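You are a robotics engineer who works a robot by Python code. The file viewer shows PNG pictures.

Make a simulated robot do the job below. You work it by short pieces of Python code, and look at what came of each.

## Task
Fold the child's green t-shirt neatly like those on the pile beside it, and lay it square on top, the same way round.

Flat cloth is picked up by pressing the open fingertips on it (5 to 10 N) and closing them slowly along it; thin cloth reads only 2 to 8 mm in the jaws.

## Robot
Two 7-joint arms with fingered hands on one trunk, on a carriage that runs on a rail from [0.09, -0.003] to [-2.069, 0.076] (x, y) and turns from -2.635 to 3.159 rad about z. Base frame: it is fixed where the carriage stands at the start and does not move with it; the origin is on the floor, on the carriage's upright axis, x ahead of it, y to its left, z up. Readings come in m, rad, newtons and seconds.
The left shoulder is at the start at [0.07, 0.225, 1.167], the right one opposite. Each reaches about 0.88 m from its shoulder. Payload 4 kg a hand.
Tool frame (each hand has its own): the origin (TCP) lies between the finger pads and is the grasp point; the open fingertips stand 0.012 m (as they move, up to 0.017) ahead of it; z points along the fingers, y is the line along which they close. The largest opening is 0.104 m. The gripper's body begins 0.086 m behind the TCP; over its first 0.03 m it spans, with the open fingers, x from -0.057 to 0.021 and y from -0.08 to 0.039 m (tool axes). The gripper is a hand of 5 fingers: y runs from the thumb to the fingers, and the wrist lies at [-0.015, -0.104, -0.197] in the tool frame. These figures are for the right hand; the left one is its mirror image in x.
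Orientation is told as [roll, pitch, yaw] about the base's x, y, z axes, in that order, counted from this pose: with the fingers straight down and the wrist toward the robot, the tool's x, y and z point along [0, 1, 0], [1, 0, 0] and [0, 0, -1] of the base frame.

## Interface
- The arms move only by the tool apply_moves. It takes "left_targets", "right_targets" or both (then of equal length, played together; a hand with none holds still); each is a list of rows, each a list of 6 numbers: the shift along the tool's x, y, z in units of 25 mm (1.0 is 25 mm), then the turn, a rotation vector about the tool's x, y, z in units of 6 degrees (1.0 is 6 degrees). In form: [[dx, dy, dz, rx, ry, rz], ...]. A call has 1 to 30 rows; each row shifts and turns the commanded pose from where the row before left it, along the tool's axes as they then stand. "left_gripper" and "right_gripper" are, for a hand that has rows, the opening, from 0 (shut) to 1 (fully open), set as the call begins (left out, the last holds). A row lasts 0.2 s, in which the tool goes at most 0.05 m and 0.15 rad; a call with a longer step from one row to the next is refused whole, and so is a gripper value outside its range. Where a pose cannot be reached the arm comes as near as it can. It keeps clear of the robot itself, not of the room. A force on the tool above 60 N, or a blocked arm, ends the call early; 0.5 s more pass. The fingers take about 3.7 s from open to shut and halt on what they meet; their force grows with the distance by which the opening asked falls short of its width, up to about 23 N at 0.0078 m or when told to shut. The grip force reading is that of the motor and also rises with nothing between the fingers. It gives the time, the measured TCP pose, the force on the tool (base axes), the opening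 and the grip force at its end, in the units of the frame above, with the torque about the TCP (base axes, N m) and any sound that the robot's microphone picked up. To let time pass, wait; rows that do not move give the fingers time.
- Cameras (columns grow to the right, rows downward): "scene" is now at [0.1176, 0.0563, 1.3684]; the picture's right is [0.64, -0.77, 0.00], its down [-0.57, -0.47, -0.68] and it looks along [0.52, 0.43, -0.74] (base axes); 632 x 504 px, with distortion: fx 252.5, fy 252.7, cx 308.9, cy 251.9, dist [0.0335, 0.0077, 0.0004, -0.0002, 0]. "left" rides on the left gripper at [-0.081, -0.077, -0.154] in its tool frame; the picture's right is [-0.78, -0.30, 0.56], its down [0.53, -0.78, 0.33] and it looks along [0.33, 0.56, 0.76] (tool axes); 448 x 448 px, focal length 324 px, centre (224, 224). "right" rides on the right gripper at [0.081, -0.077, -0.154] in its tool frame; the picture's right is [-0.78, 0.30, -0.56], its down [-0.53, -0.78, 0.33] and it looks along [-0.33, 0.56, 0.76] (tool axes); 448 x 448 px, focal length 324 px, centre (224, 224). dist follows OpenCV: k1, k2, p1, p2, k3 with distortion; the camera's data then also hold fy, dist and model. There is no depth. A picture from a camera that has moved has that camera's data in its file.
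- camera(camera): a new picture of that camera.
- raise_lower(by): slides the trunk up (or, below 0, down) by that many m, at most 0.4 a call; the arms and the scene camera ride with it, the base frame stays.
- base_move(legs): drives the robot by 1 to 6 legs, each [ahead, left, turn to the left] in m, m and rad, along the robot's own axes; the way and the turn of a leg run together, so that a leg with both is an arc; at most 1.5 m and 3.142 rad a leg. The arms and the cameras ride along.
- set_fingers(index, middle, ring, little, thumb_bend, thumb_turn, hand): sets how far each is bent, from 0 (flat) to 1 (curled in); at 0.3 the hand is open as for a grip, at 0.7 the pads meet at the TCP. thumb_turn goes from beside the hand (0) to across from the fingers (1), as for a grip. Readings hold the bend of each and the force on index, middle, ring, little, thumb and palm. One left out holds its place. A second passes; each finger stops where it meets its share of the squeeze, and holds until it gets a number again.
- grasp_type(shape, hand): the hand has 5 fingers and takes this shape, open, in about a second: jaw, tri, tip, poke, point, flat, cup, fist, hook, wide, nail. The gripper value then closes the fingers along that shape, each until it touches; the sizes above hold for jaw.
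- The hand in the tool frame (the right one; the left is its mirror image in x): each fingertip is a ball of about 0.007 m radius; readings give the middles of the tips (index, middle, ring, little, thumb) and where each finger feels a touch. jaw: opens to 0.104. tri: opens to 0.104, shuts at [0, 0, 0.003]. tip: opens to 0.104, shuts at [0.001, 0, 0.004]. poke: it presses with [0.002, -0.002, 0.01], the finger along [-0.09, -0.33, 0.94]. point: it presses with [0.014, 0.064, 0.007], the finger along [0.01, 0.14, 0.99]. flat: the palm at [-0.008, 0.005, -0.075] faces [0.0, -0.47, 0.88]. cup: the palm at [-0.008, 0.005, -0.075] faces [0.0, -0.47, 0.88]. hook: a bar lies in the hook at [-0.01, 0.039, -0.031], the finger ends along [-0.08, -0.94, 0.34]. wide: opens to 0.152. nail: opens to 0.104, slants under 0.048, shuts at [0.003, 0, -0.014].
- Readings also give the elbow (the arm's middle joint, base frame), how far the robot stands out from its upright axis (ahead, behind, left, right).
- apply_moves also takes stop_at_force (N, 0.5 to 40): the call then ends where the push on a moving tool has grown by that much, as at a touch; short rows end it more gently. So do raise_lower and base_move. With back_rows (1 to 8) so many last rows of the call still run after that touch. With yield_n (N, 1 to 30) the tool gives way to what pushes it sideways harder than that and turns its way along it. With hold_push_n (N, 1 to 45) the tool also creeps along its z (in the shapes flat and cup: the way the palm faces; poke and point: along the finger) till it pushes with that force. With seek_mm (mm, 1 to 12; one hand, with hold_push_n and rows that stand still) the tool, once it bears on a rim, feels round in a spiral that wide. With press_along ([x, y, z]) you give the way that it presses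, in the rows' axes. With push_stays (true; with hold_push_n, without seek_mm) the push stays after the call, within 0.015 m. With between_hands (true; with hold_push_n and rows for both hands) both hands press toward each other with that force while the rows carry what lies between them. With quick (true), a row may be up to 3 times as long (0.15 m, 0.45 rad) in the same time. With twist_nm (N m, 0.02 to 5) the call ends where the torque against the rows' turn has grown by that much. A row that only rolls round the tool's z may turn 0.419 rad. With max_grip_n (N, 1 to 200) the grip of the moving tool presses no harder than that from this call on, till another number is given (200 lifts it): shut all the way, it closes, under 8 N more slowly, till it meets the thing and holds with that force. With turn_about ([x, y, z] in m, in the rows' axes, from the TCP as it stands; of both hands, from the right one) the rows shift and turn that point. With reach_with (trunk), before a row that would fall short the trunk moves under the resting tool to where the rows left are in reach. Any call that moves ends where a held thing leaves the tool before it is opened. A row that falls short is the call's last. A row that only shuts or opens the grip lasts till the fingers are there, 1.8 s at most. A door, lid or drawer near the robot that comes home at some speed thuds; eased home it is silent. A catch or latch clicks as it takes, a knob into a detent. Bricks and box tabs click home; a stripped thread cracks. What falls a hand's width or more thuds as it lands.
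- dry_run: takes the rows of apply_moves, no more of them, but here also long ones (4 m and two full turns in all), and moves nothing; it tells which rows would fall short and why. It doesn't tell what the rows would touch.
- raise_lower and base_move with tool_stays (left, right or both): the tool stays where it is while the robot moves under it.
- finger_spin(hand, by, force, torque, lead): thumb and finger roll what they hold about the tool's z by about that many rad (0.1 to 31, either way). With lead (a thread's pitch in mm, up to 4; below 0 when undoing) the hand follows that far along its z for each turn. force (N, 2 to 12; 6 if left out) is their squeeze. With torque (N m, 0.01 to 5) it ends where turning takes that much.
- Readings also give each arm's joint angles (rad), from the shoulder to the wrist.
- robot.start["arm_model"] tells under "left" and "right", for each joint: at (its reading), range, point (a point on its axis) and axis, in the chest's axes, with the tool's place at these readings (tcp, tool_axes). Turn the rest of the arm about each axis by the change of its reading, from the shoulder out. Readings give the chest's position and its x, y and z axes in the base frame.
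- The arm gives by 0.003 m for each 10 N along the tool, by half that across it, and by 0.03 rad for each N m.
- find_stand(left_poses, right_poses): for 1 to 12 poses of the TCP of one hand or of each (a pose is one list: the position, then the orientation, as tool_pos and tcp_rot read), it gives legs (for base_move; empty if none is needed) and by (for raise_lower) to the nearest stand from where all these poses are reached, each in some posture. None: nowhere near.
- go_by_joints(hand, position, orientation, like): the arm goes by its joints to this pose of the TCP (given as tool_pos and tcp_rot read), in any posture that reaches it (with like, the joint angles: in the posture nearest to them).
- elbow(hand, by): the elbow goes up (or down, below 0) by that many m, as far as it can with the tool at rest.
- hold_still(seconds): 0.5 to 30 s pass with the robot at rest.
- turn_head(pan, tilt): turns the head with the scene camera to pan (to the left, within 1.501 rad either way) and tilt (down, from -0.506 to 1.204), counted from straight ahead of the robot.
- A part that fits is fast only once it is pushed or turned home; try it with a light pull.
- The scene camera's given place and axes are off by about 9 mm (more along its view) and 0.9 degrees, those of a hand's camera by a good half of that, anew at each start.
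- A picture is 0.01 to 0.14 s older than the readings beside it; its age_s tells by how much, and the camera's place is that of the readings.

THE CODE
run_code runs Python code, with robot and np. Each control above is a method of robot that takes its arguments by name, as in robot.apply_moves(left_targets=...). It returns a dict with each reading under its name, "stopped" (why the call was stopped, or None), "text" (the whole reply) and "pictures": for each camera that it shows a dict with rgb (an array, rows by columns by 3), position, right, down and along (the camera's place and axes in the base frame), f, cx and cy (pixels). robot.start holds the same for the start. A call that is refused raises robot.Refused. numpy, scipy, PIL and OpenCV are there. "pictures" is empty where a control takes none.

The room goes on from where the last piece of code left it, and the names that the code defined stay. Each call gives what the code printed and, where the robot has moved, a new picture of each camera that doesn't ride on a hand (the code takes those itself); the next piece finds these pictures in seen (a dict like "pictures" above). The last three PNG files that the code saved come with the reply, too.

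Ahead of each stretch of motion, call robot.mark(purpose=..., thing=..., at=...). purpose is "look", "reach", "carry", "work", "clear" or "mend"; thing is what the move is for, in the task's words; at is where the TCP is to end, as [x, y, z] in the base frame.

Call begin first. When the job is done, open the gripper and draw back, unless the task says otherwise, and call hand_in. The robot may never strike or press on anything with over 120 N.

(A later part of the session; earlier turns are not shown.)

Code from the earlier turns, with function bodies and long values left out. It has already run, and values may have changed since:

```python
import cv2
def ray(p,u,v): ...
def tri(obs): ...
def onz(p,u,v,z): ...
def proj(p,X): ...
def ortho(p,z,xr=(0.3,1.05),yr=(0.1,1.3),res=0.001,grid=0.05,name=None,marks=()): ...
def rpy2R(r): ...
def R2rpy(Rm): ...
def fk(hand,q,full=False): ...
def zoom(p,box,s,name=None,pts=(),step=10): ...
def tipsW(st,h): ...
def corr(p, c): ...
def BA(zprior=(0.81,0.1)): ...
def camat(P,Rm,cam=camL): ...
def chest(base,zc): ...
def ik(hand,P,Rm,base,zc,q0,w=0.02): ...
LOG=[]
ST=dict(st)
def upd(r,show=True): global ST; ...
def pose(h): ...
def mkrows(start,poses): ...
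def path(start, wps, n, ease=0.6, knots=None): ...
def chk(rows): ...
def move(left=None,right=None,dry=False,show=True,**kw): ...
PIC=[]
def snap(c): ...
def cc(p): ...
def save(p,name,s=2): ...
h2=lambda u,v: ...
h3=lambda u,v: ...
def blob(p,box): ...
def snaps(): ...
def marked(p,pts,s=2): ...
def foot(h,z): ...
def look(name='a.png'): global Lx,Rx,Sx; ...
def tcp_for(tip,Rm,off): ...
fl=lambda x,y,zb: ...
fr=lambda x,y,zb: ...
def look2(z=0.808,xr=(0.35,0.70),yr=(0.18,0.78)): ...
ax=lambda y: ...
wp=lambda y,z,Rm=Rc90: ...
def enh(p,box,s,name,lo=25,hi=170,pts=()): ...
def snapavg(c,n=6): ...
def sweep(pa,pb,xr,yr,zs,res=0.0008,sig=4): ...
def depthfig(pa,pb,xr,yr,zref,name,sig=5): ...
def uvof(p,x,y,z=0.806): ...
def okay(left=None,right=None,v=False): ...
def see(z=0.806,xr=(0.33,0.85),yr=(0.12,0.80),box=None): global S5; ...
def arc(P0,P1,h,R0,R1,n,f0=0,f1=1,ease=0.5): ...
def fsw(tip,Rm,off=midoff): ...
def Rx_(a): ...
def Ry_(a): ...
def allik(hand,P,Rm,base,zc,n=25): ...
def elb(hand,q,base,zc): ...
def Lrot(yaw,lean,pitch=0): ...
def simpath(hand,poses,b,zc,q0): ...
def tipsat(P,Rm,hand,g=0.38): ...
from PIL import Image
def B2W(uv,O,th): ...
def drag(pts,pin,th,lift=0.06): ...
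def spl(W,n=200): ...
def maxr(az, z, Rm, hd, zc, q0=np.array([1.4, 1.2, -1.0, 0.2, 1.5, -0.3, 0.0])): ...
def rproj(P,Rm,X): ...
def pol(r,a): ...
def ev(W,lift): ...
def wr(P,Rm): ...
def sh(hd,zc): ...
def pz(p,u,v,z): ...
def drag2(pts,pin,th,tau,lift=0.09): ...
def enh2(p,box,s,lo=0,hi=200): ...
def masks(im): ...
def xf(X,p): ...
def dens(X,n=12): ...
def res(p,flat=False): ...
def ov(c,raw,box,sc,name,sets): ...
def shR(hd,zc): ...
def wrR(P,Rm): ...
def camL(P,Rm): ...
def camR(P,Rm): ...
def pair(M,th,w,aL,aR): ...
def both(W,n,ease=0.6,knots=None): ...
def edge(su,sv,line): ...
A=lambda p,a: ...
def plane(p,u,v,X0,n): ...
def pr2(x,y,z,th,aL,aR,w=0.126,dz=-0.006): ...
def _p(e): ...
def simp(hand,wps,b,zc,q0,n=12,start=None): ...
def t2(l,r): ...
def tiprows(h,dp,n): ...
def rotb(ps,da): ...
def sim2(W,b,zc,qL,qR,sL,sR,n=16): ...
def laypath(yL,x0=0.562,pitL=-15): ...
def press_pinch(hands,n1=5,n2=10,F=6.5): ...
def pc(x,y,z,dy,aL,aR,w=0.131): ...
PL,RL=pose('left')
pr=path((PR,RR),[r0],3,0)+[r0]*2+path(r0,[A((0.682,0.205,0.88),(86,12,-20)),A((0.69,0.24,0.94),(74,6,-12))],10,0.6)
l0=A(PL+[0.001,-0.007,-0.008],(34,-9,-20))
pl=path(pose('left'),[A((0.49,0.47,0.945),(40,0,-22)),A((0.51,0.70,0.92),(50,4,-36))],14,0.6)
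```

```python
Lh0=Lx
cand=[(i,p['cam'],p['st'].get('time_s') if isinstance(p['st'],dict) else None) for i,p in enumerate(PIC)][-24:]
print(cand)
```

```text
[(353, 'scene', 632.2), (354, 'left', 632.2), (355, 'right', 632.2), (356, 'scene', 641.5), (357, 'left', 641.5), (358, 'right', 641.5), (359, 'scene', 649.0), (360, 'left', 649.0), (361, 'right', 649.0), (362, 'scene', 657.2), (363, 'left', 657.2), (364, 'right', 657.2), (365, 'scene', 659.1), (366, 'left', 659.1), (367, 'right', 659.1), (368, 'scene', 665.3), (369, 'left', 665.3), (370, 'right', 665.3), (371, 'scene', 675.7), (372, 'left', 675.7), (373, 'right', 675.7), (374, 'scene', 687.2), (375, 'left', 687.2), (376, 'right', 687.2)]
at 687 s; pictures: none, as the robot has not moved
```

```python
def o2(i,u,v): 
    p=PIC[i];return (p,(u-(896 if p['cam']=='right' else 0))/2,v/2)
HOME={}
HOME['farbot']=tri([o2(375,678,385),o2(366,423,158),o2(367,1453,320),o2(364,1590,183),o2(363,387,115),o2(357,375,203),o2(361,1411,161)])
HOME['fartop']=tri([o2(375,657,378),o2(366,408,142),o2(363,371,97),o2(357,358,197)])
HOME['neck']=tri([o2(375,638,374),o2(366,389,129),o2(363,352,84),o2(357,341,188),o2(367,1467,280),o2(364,1620,137)])
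HOME['nearbot']=tri([o2(375,490,650),o2(363,110,305),o2(360,135,286),o2(367,1140,148)])
HOME['topfar']=tri([o2(375,540,425),o2(366,277,140),o2(363,235,87),o2(357,258,247),o2(367,1397,180)])
for k_,v in HOME.items(): print(k_,np.round(v[0],4),np.round(v[1],4))
enh(PIC[367],(40,0,300,180),5,'b.png',lo=10,hi=170);enh(PIC[375],(190,170,350,370),5,'c.png',lo=10,hi=150)
```

```text
farbot [0.7465 0.88   0.797 ] [0.0006 0.0004 0.0023 0.0015 0.0008 0.0021 0.0004]
fartop [0.738  0.8816 0.8117] [0.0001 0.0003 0.0002 0.0001]
neck [0.7626 0.9295 0.8036] [0.0014 0.0003 0.0015 0.0015 0.0027 0.0028]
nearbot [0.5239 0.8739 0.7996] [0.0042 0.0013 0.0094 0.0122]
topfar [0.6834 0.9525 0.8307] [0.0016 0.001  0.0016 0.003  0.0014]
at 687 s; pictures: b.png, c.png
```

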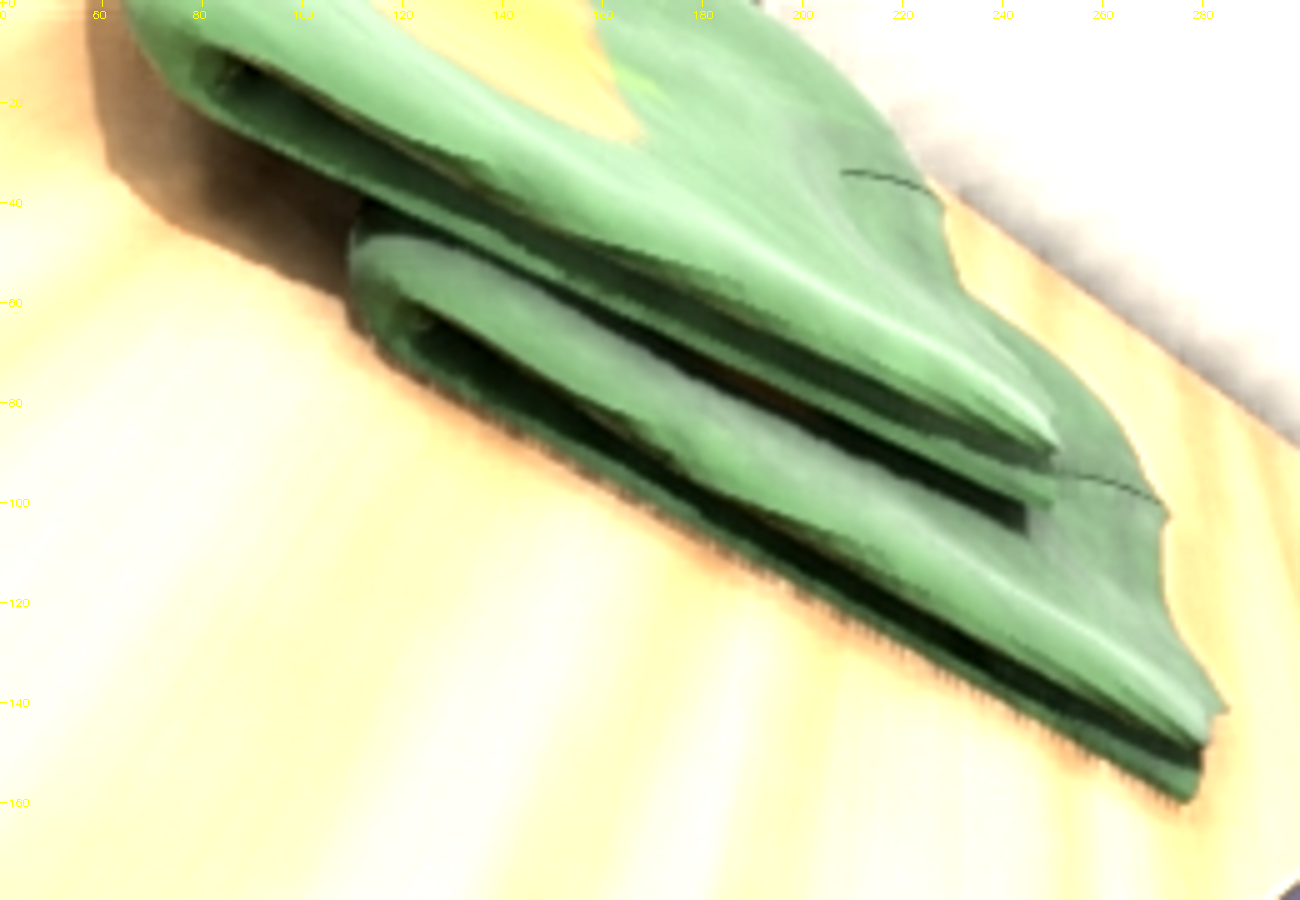

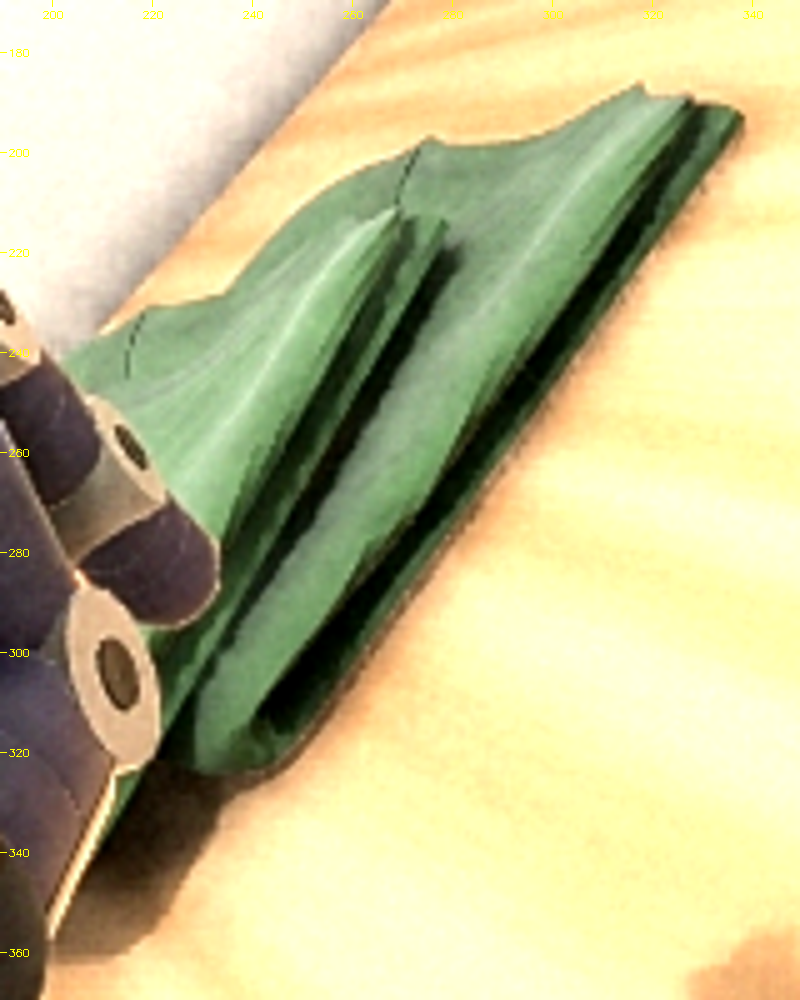

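```python
oP=(52,6,-36)
pl=path(pose('left'),[A((0.555,0.83,0.89),oP),A((0.583,0.887,0.85),oP)],10,0.7)
dn=path(pl[-1],[A((0.584,0.889,0.822),oP)],7,0.0)
if okay(pl+dn,None,True):
    move(pl,None)
    look()
    print(camL(*pose('left')))
```

```text
ok
t 689.6 stopped: None base [0.0914, -0.0012, 0.28] chest [0.0895, -0.0033, 1.1044]
  left [0.5832, 0.887, 0.8498] [0.126, -0.627, 0.829] F [0.0, 0.2, 0.1] w 0.0 g 0.0 ff [0.0, 0.1, 0.0, 0.0, 0.1, 0.0] q [1.264, 0.965, -1.581, 0.674, 0.133, -0.33, 1.534]
  right [0.6884, 0.2417, 0.9394] [0.113, -0.204, 1.265] F [-1.3, 0.1, 0.6] w 0.0307 g 0.0 ff [0.0, 0.0, 0.0, 0.0, 0.0, 0.0] q [1.25, 0.257, -1.021, 1.309, 1.309, -1.073, -0.084]
  >> left joints allow a turn about the tool's z of: [0.698, -0.873]
[0.5581 0.712  0.9201]
at 690 s; pictures: scene, a.png
```

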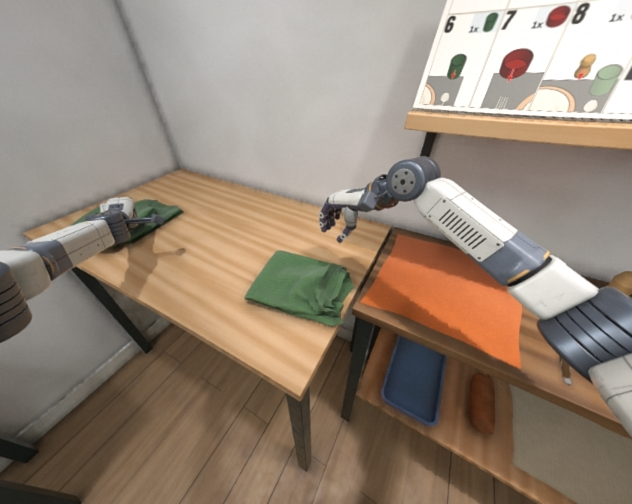

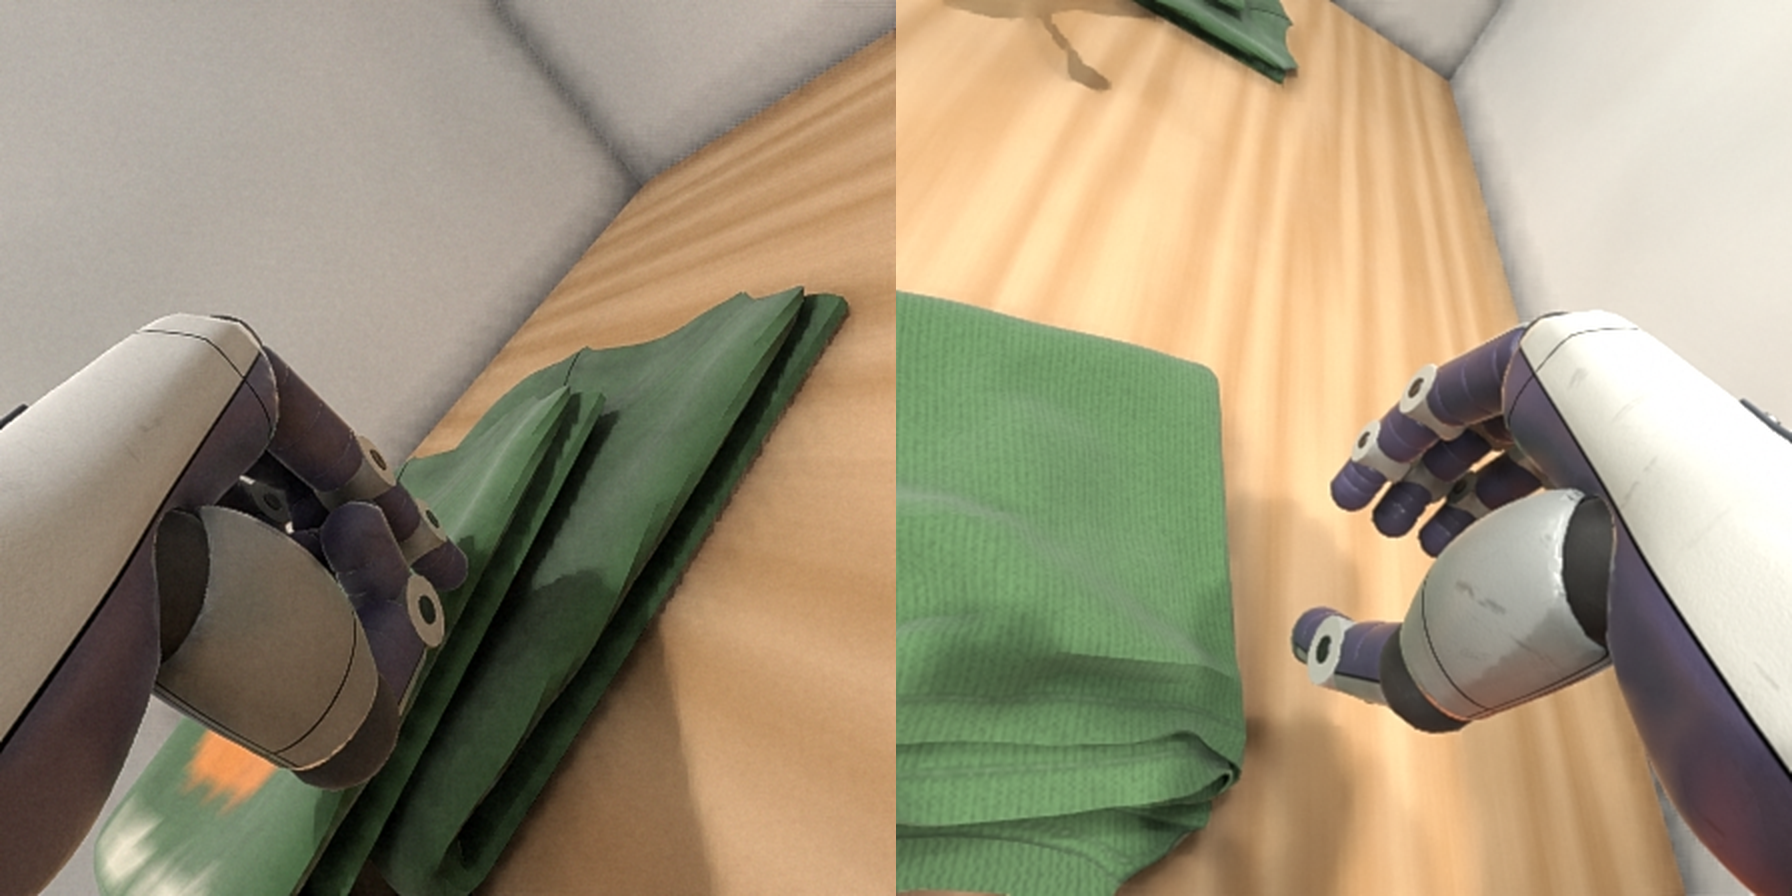

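```python
Lh1=Lx
print(np.round(pz(Lx,848/2,305/2,0.803),3),np.round(pz(Lx,478/2,890/2,0.802),3),np.round(pz(Lx,655/2,622/2,0.802),3))
dn=path(pose('left'),[A((0.584,0.889,0.820),oP)],8,0.0)
move(dn,None,stop_at_force=2.0)
look()
```

```text
[0.736 0.864 0.803] [0.525 0.861 0.802] [0.606 0.86  0.802]
t 690.6 stopped: stopped in row 2 (left hand): the force on the tool changed by as much as was asked; the commanded pose now lies on the row's line, as far along as the tool got base [0.0914, -0.0012, 0.28] chest [0.0896, -0.0034, 1.1044]
  left [0.5828, 0.8872, 0.8482] [0.126, -0.627, 0.831] F [0.1, 0.2, 0.1] w 0.0 g 0.0 ff [0.0, 0.0, 0.0, 0.0, 0.0, 0.1] q [1.257, 0.963, -1.571, 0.668, 0.124, -0.33, 1.536]
  right [0.6884, 0.2415, 0.9392] [0.113, -0.204, 1.264] F [-1.1, 0.3, 0.7] w 0.0307 g 0.0 ff [0.0, 0.0, 0.1, 0.0, 0.0, 0.0] q [1.25, 0.257, -1.019, 1.309, 1.311, -1.073, -0.084]
  >> left joints allow a turn about the tool's z of: [0.524, -0.873]
  >> stopped in row 2 (left hand): the force on the tool changed by as much as was asked; the commanded pose now lies on the row's line, as far along as the tool got
at 691 s; pictures: scene, a.png
```

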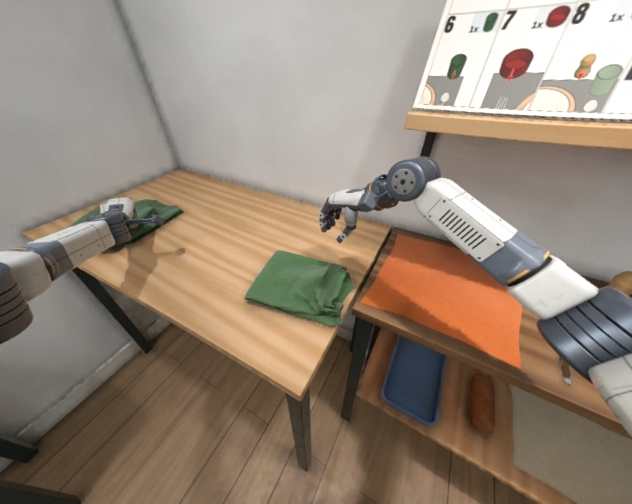

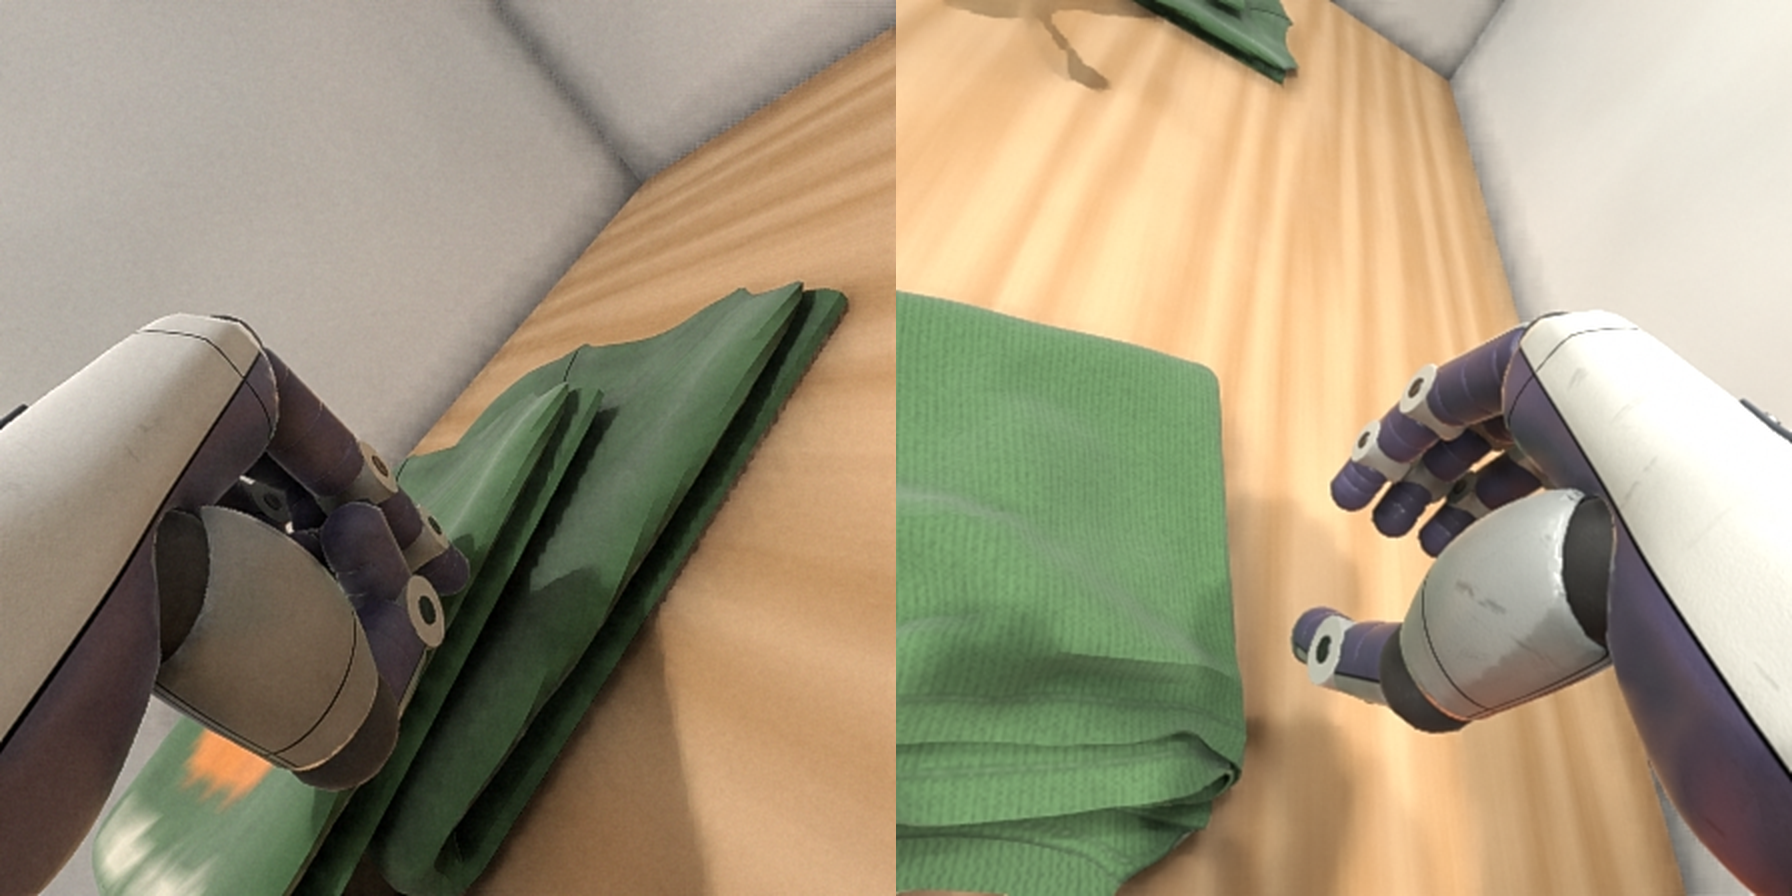

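```python
r=LOG[-1]
print({k:v for k,v in r.items() if k.startswith('left')})
print({k:v for k,v in LOG[-2].items() if k.startswith('left_f')})
P,Rm=pose('left');tip=P+Rm@np.array(r['left_fingertips'][0]);print('tip',tip)
for n,a,b_ in [('top edge far',(565,390),None),('mid',(470,572),None),('near',(300,880),None),('bot far',(603,397),None),('bot mid',(500,600),None),('bot near',(345,885),None)]:
    print(n,[np.round(pz(Lh1,a[0]/2,a[1]/2,z),3)[:2] for z in (0.82,0.83,0.84,0.85)])
print(tri([(Lh1,567/2,388/2),(Lh0,540/2,425/2),o2(366,277,140)]),tri([(Lh1,603/2,396/2),(Lh0,557/2,428/2),o2(366,295,153)]))
```

```text
{'left_tool_pos': [0.5828, 0.8872, 0.8482], 'left_tcp_rot': [0.126, -0.627, 0.831], 'left_contact_force': [0.1, 0.2, 0.1], 'left_torque': [-0.03, 0.01, -0.01], 'left_grip_width': 0.0, 'left_grip_force': 0.0, 'left_shape': 'poke', 'left_bend': [0.71, 0.93, 0.95, 0.96, 1.0, 1.0], 'left_finger forces': [0.0, 0.0, 0.0, 0.0, 0.0, 0.1], 'left_fingertips': [[-0.0019, -0.0013, 0.0038], [0.0093, -0.0041, -0.0464], [0.025, -0.0073, -0.055], [0.0381, -0.0077, -0.0621], [-0.0061, -0.0023, -0.0414]], 'left_joint angles': [1.257, 0.963, -1.571, 0.668, 0.124, -0.33, 1.536], 'left_elbow': [0.212, 0.5449, 1.039], "left joints allow a turn about the tool's z of": [0.524, -0.873]}
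{'left_finger forces': [0.0, 0.1, 0.0, 0.0, 0.1, 0.0], 'left_fingertips': [[-0.0017, 0.0016, 0.0037], [0.0093, -0.0041, -0.0464], [0.025, -0.0073, -0.055], [0.0381, -0.0077, -0.0621], [-0.0061, -0.0023, -0.0414]]}
tip [0.5847 0.8872 0.8442]
top edge far [array([0.699, 0.983]), array([0.685, 0.956]), array([0.671, 0.929]), array([0.657, 0.902])]
mid [array([0.595, 0.942]), array([0.591, 0.919]), array([0.588, 0.896]), array([0.584, 0.873])]
near [array([0.49 , 0.905]), array([0.497, 0.886]), array([0.503, 0.867]), array([0.51 , 0.848])]
bot far [array([0.688, 0.941]), array([0.675, 0.919]), array([0.662, 0.896]), array([0.649, 0.873])]
bot mid [array([0.589, 0.908]), array([0.586, 0.888]), array([0.583, 0.869]), array([0.58 , 0.849])]
bot near [array([0.502, 0.883]), array([0.508, 0.866]), array([0.513, 0.849]), array([0.519, 0.832])]
(array([0.6558, 0.8986, 0.8511]), [np.float64(0.00040410402351292), np.float64(5.47145119805222e-05), np.float64(0.0003509808415053682)]) (array([0.6603, 0.8924, 0.842 ]), [np.float64(0.0003736643414050561), np.float64(0.0007106118799647662), np.float64(0.0005096084882269186)])
at 691 s; pictures: none, as the robot has not moved
```

```python
def lines(p,segs,box,s,name,lo=5,hi=130):
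    a=np.clip((p['rgb'].astype(float)-lo)/(hi-lo),0,1)*255
    im=cv2.resize(a.astype(np.uint8)[box[1]:box[3],box[0]:box[2]],None,fx=s,fy=s,interpolation=cv2.INTER_CUBIC)
    for P1,P2,c in segs:
        t=np.linspace(0,1,20)[:,None];uv=(proj(p,np.array(P1)*(1-t)+np.array(P2)*t)-np.array(box[:2])+0.5)*s
        cv2.polylines(im,[uv.astype(np.int32)],False,c,1)
    if name: Image.fromarray(im).save(name)
    return im
segs=[((0.52,0.863,z),(0.745,0.868,z),(255,0,0) if i%2==0 else (255,255,0)) for i,z in enumerate(np.arange(0.801,0.862,0.01))]
segs+=[((x,0.863+(x-0.52)*0.022,0.801),(x,0.863+(x-0.52)*0.022,0.861),(0,0,255)) for x in (0.52,0.55,0.585,0.65,0.70,0.745)]
lines(Lh1,segs,(100,120,448,448),3.5,'b.png');lines(PIC[367],segs,(40,0,300,180),5,'c.png',10,170);
```

```text
at 691 s; pictures: b.png, c.png
```

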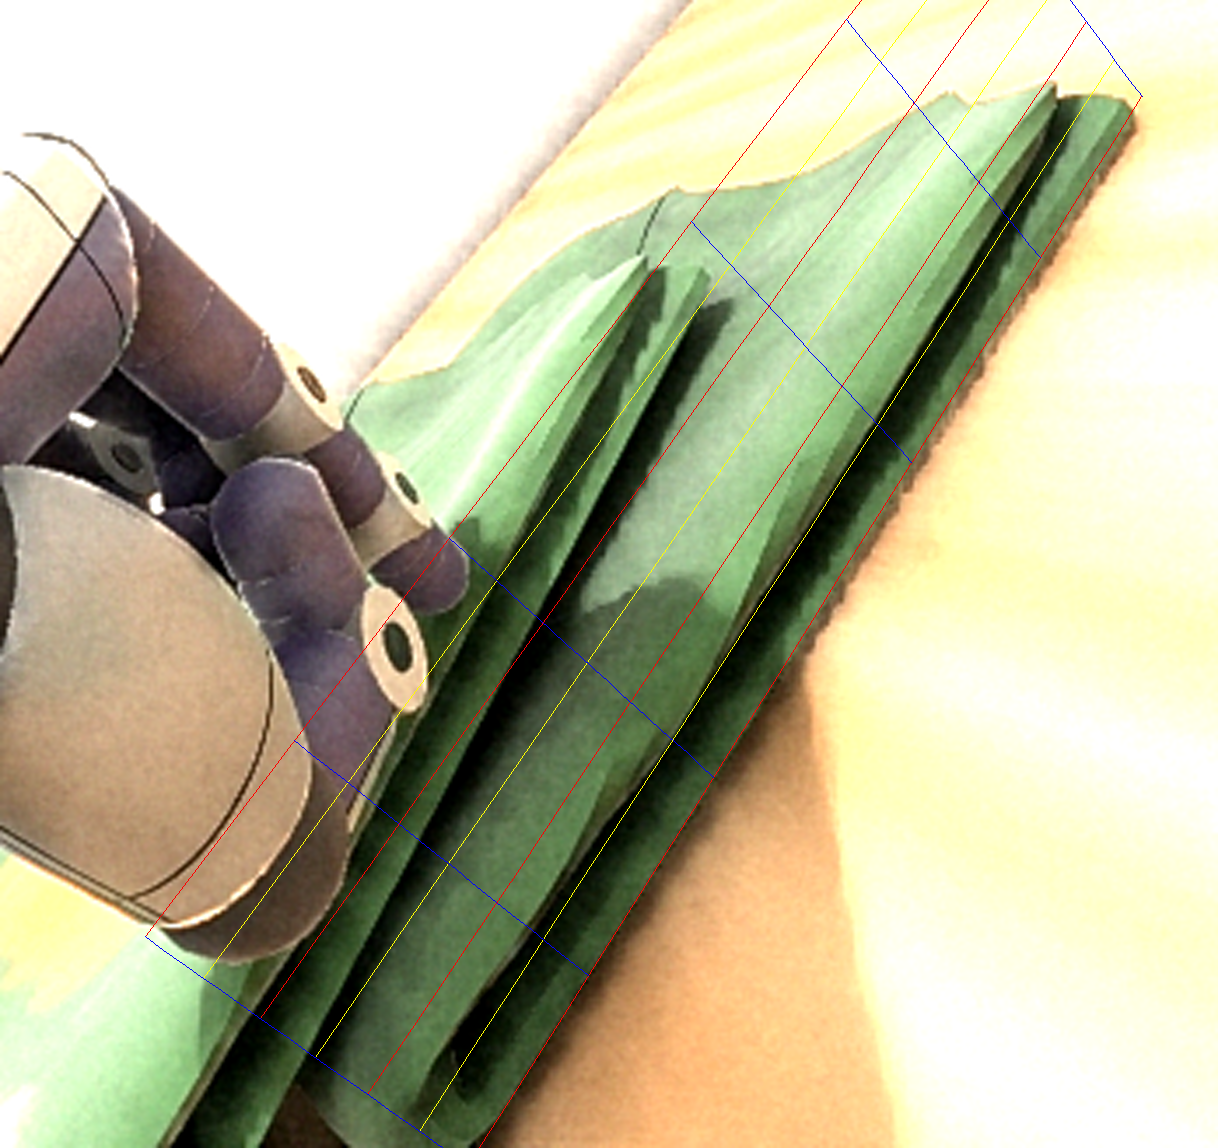

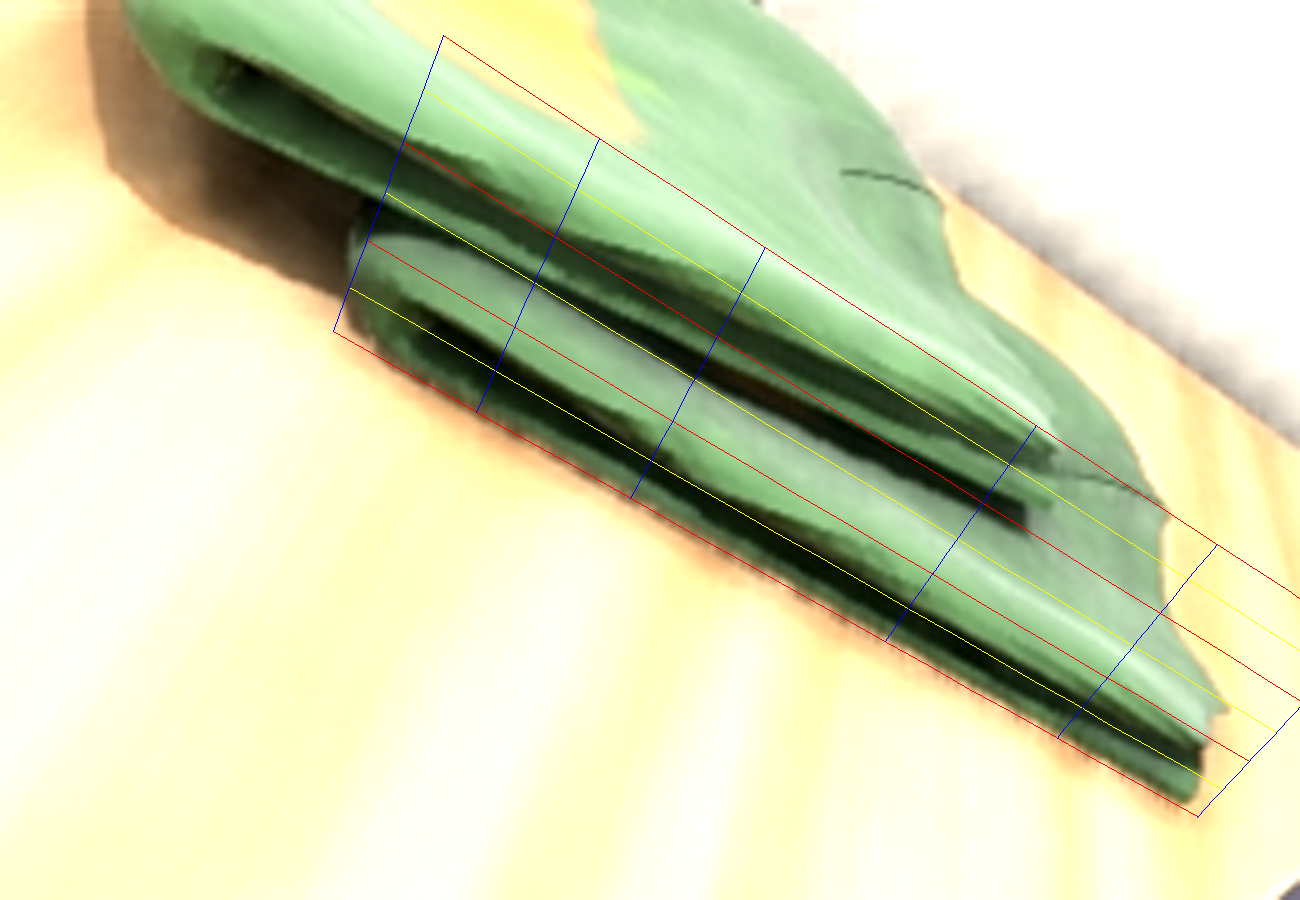

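```python
dn=path(pose('left'),[A((0.584,0.879,0.845),oP),A((0.584,0.879,0.820),oP)],9,0.0)
r=move(dn,None,stop_at_force=3.0);print(r['left_fingertips'][0])
look()
```

```text
t 693.0 stopped: stopped in row 9 (left hand): the force on the tool changed by as much as was asked; the commanded pose now lies on the row's line, as far along as the tool got base [0.0914, -0.0012, 0.28] chest [0.0894, -0.0038, 1.1044]
  left [0.5839, 0.8786, 0.8293] [0.129, -0.62, 0.838] F [0.4, -0.1, 1.0] w 0.0 g 0.0 ff [0.8, 0.0, 0.0, 0.1, 0.0, 0.1] q [1.21, 0.948, -1.532, 0.675, 0.066, -0.358, 1.581]
  right [0.6883, 0.2412, 0.9393] [0.113, -0.206, 1.264] F [-1.3, 0.3, 0.6] w 0.0307 g 0.0 ff [0.0, 0.0, 0.0, 0.0, 0.1, 0.1] q [1.25, 0.257, -1.019, 1.309, 1.311, -1.073, -0.084]
  >> left joints allow a turn about the tool's z of: [0.698, -0.873]
  >> stopped in row 9 (left hand): the force on the tool changed by as much as was asked; the commanded pose now lies on the row's line, as far along as the tool got
[-0.0023, 0.0009, 0.003]
at 693 s; pictures: scene, a.png
```

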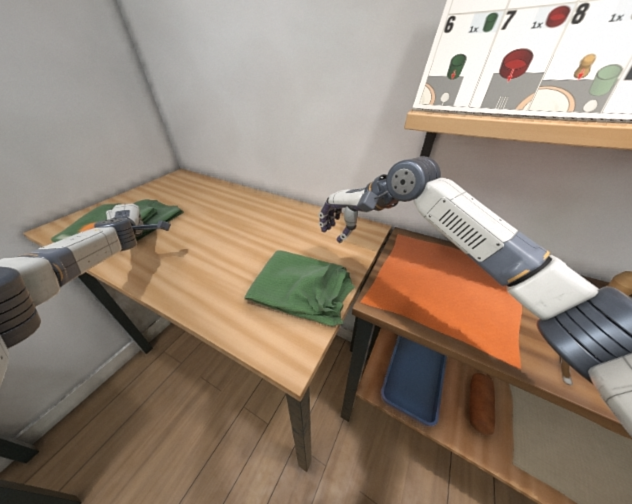

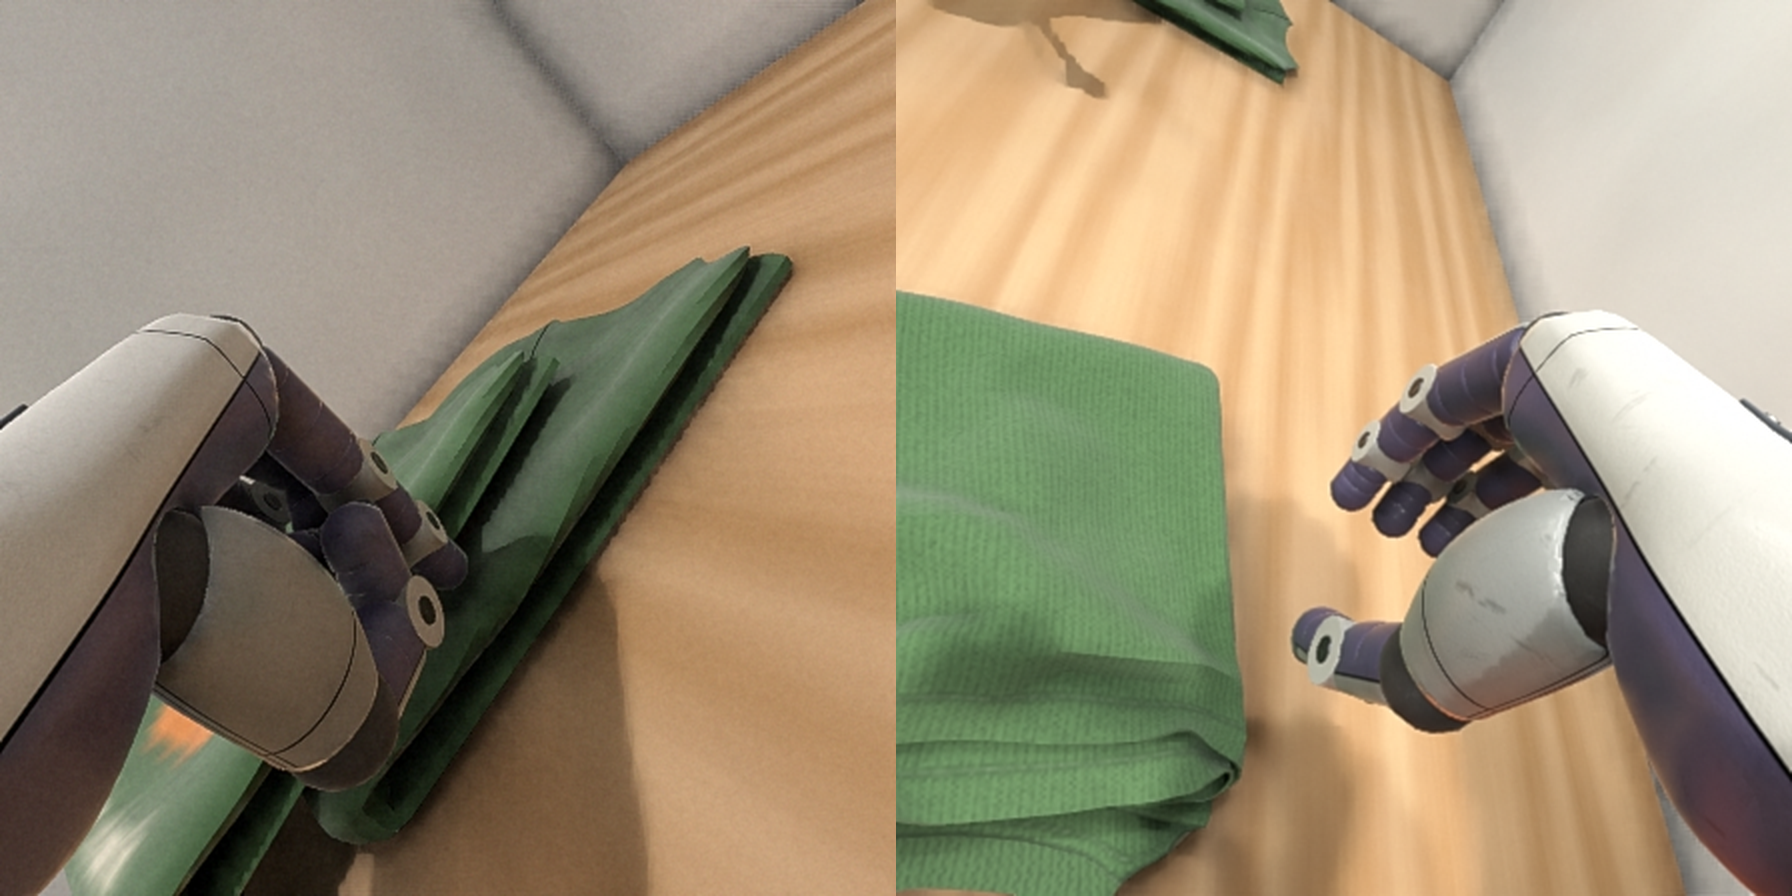

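```python
P,Rm=pose('left')
pl=[(P,Rm)]*3+path((P,Rm),[(P+[-0.005,-0.05,0],Rm)],8,0.5)
robot.mark(purpose='mend',thing="pile of folded t-shirts, slid within reach of both hands",at=[0.55,0.51,0.829])
r=move(pl,None,hold_push_n=3.5);print(r['left_fingertips'][0])
look()
```

```text
t 695.8 stopped: None base [0.0914, -0.0012, 0.28] chest [0.0887, -0.0041, 1.1045]
  left [0.5779, 0.8348, 0.8257] [0.129, -0.628, 0.845] F [0.8, 5.1, 9.9] w 0.0 g 0.1 ff [9.8, 0.1, 0.0, 0.0, 0.1, 0.0] q [1.154, 1.054, -1.482, 0.983, -0.007, -0.565, 1.641]
  right [0.6877, 0.241, 0.9399] [0.113, -0.206, 1.265] F [-1.3, 0.3, 0.7] w 0.0307 g 0.1 ff [0.0, 0.0, 0.1, 0.1, 0.1, 0.1] q [1.25, 0.257, -1.019, 1.309, 1.311, -1.073, -0.084]
  >> left joints allow a turn about the tool's z of: [1.222, -1.396]
[-0.0016, 0.006, 0.0053]
at 696 s; pictures: scene, a.png
```

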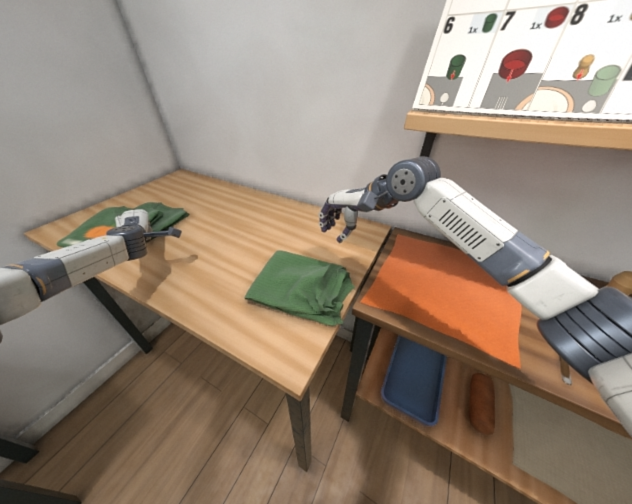

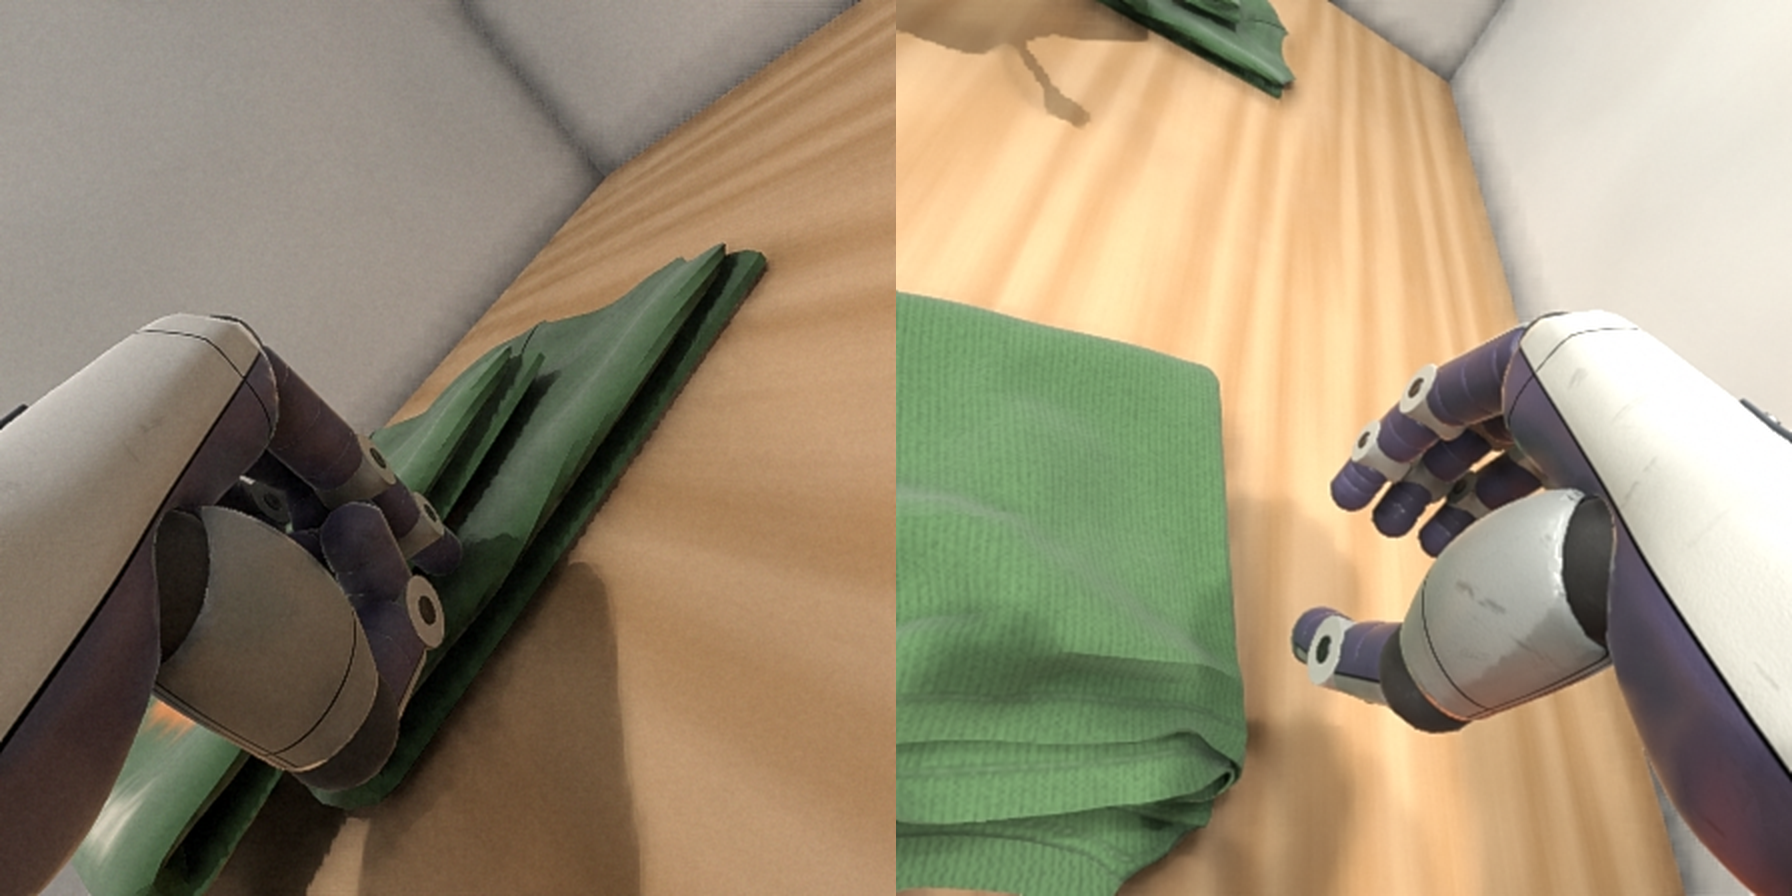

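```python
def edge(p,a,b,z=0.802):
    P1=pz(p,a[0]/2,a[1]/2,z);P2=pz(p,b[0]/2,b[1]/2,z);d=P2-P1
    print(np.round(P1[:2],3),np.round(P2[:2],3),'heading',round(np.degrees(np.arctan2(d[1],d[0])),1))
edge(Lh1,(478,890),(848,310));edge(PIC[-2],(380,805),(766,266))
P,Rm=pose('left')
pl=path((P,Rm),[A(P+[-0.016,-0.16,0],(48,6,-33))],16,0.4)
if okay(pl,None,True):
    r=move(pl,None,hold_push_n=2.2);print(r['left_fingertips'][0])
    look()
```

```text
[0.525 0.861] [0.734 0.864] heading 0.6
[0.518 0.829] [0.733 0.833] heading 1.0
    ok
t 699.5 stopped: None base [0.0914, -0.0012, 0.28] chest [0.0887, -0.0038, 1.1044]
  left [0.5611, 0.6743, 0.8294] [0.127, -0.581, 0.77] F [1.4, 5.5, 10.6] w 0.0 g 0.1 ff [10.4, 0.1, 0.0, 0.0, 0.0, 0.0] q [1.068, 1.206, -1.431, 1.644, 0.0, -0.993, 1.62]
  right [0.6877, 0.2412, 0.94] [0.112, -0.206, 1.265] F [-1.3, 0.3, 0.9] w 0.0307 g 0.1 ff [0.1, 0.1, 0.0, 0.1, 0.1, 0.0] q [1.25, 0.257, -1.019, 1.309, 1.311, -1.073, -0.084]
  >> left joints allow a turn about the tool's z of: [0.873, -2.967]
[-0.0058, -0.0009, 0.0023]
at 700 s; pictures: scene, a.png
```

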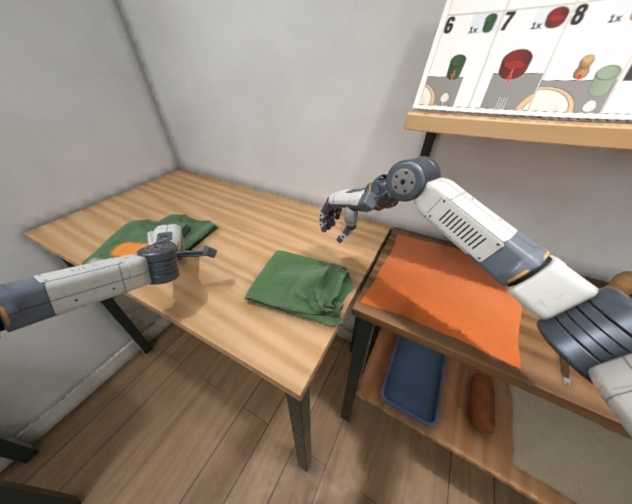

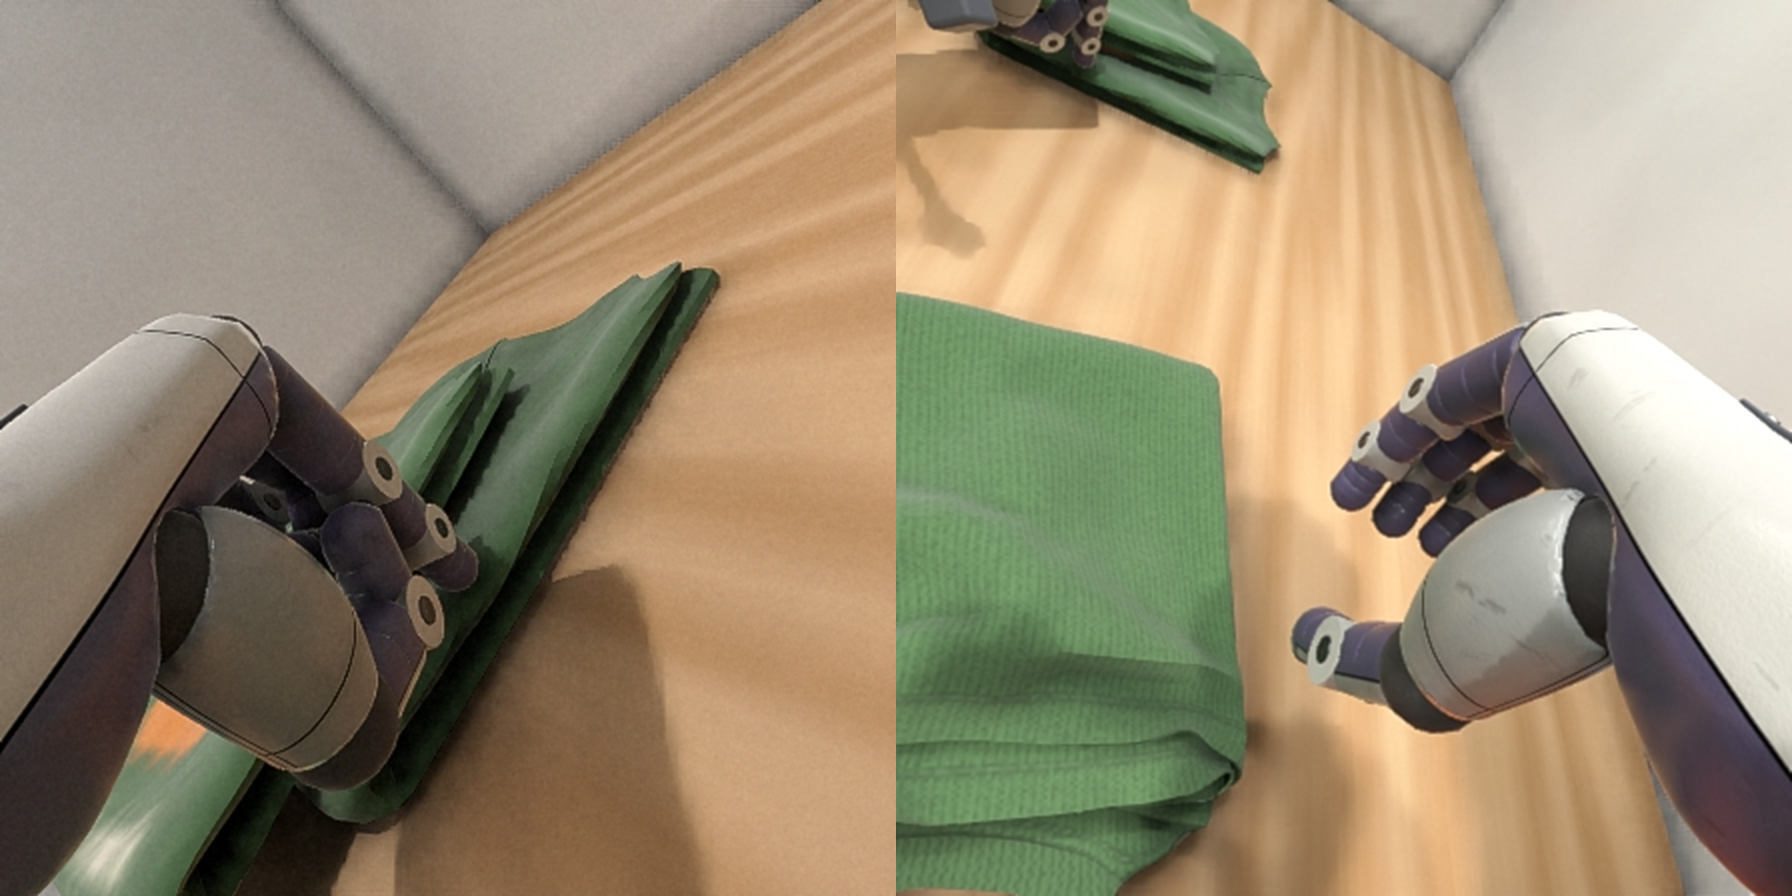

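```python
edge(Lx,(400,810),(719,283))
P,Rm=pose('left')
pl=path((P,Rm),[A(P+[-0.002,-0.01,0.0025],(48,6,-33)),A(P+[-0.018,-0.172,0.002],(44,6,-28))],17,0.4)
if okay(pl,None,True):
    r=move(pl,None);print(r['left_fingertips'][0])
    look();ortho(Sx,0.825,xr=(0.33,0.78),yr=(0.1,0.85),res=0.0006,name='c.png');
```

```text
[0.502 0.672] [0.713 0.679] heading 1.9
    ok
t 703.5 stopped: None base [0.0914, -0.0012, 0.28] chest [0.0895, -0.0032, 1.1046]
  left [0.5415, 0.5002, 0.8252] [0.113, -0.468, 0.707] F [-0.1, 0.6, 0.1] w 0.0 g 0.0 ff [0.1, 0.0, 0.0, 0.0, 0.0, 0.0] q [1.044, 1.112, -1.435, 2.053, 0.068, -1.412, 1.593]
  right [0.6884, 0.2417, 0.9394] [0.113, -0.204, 1.265] F [-1.4, 0.3, 0.9] w 0.0307 g 0.1 ff [0.2, 0.0, 0.0, 0.0, 0.0, 0.0] q [1.25, 0.257, -1.021, 1.309, 1.309, -1.073, -0.084]
  >> left joints allow a turn about the tool's z of: [4.538, -0.873]
[-0.0018, -0.0008, 0.0027]
at 703 s; pictures: scene, a.png, c.png
```

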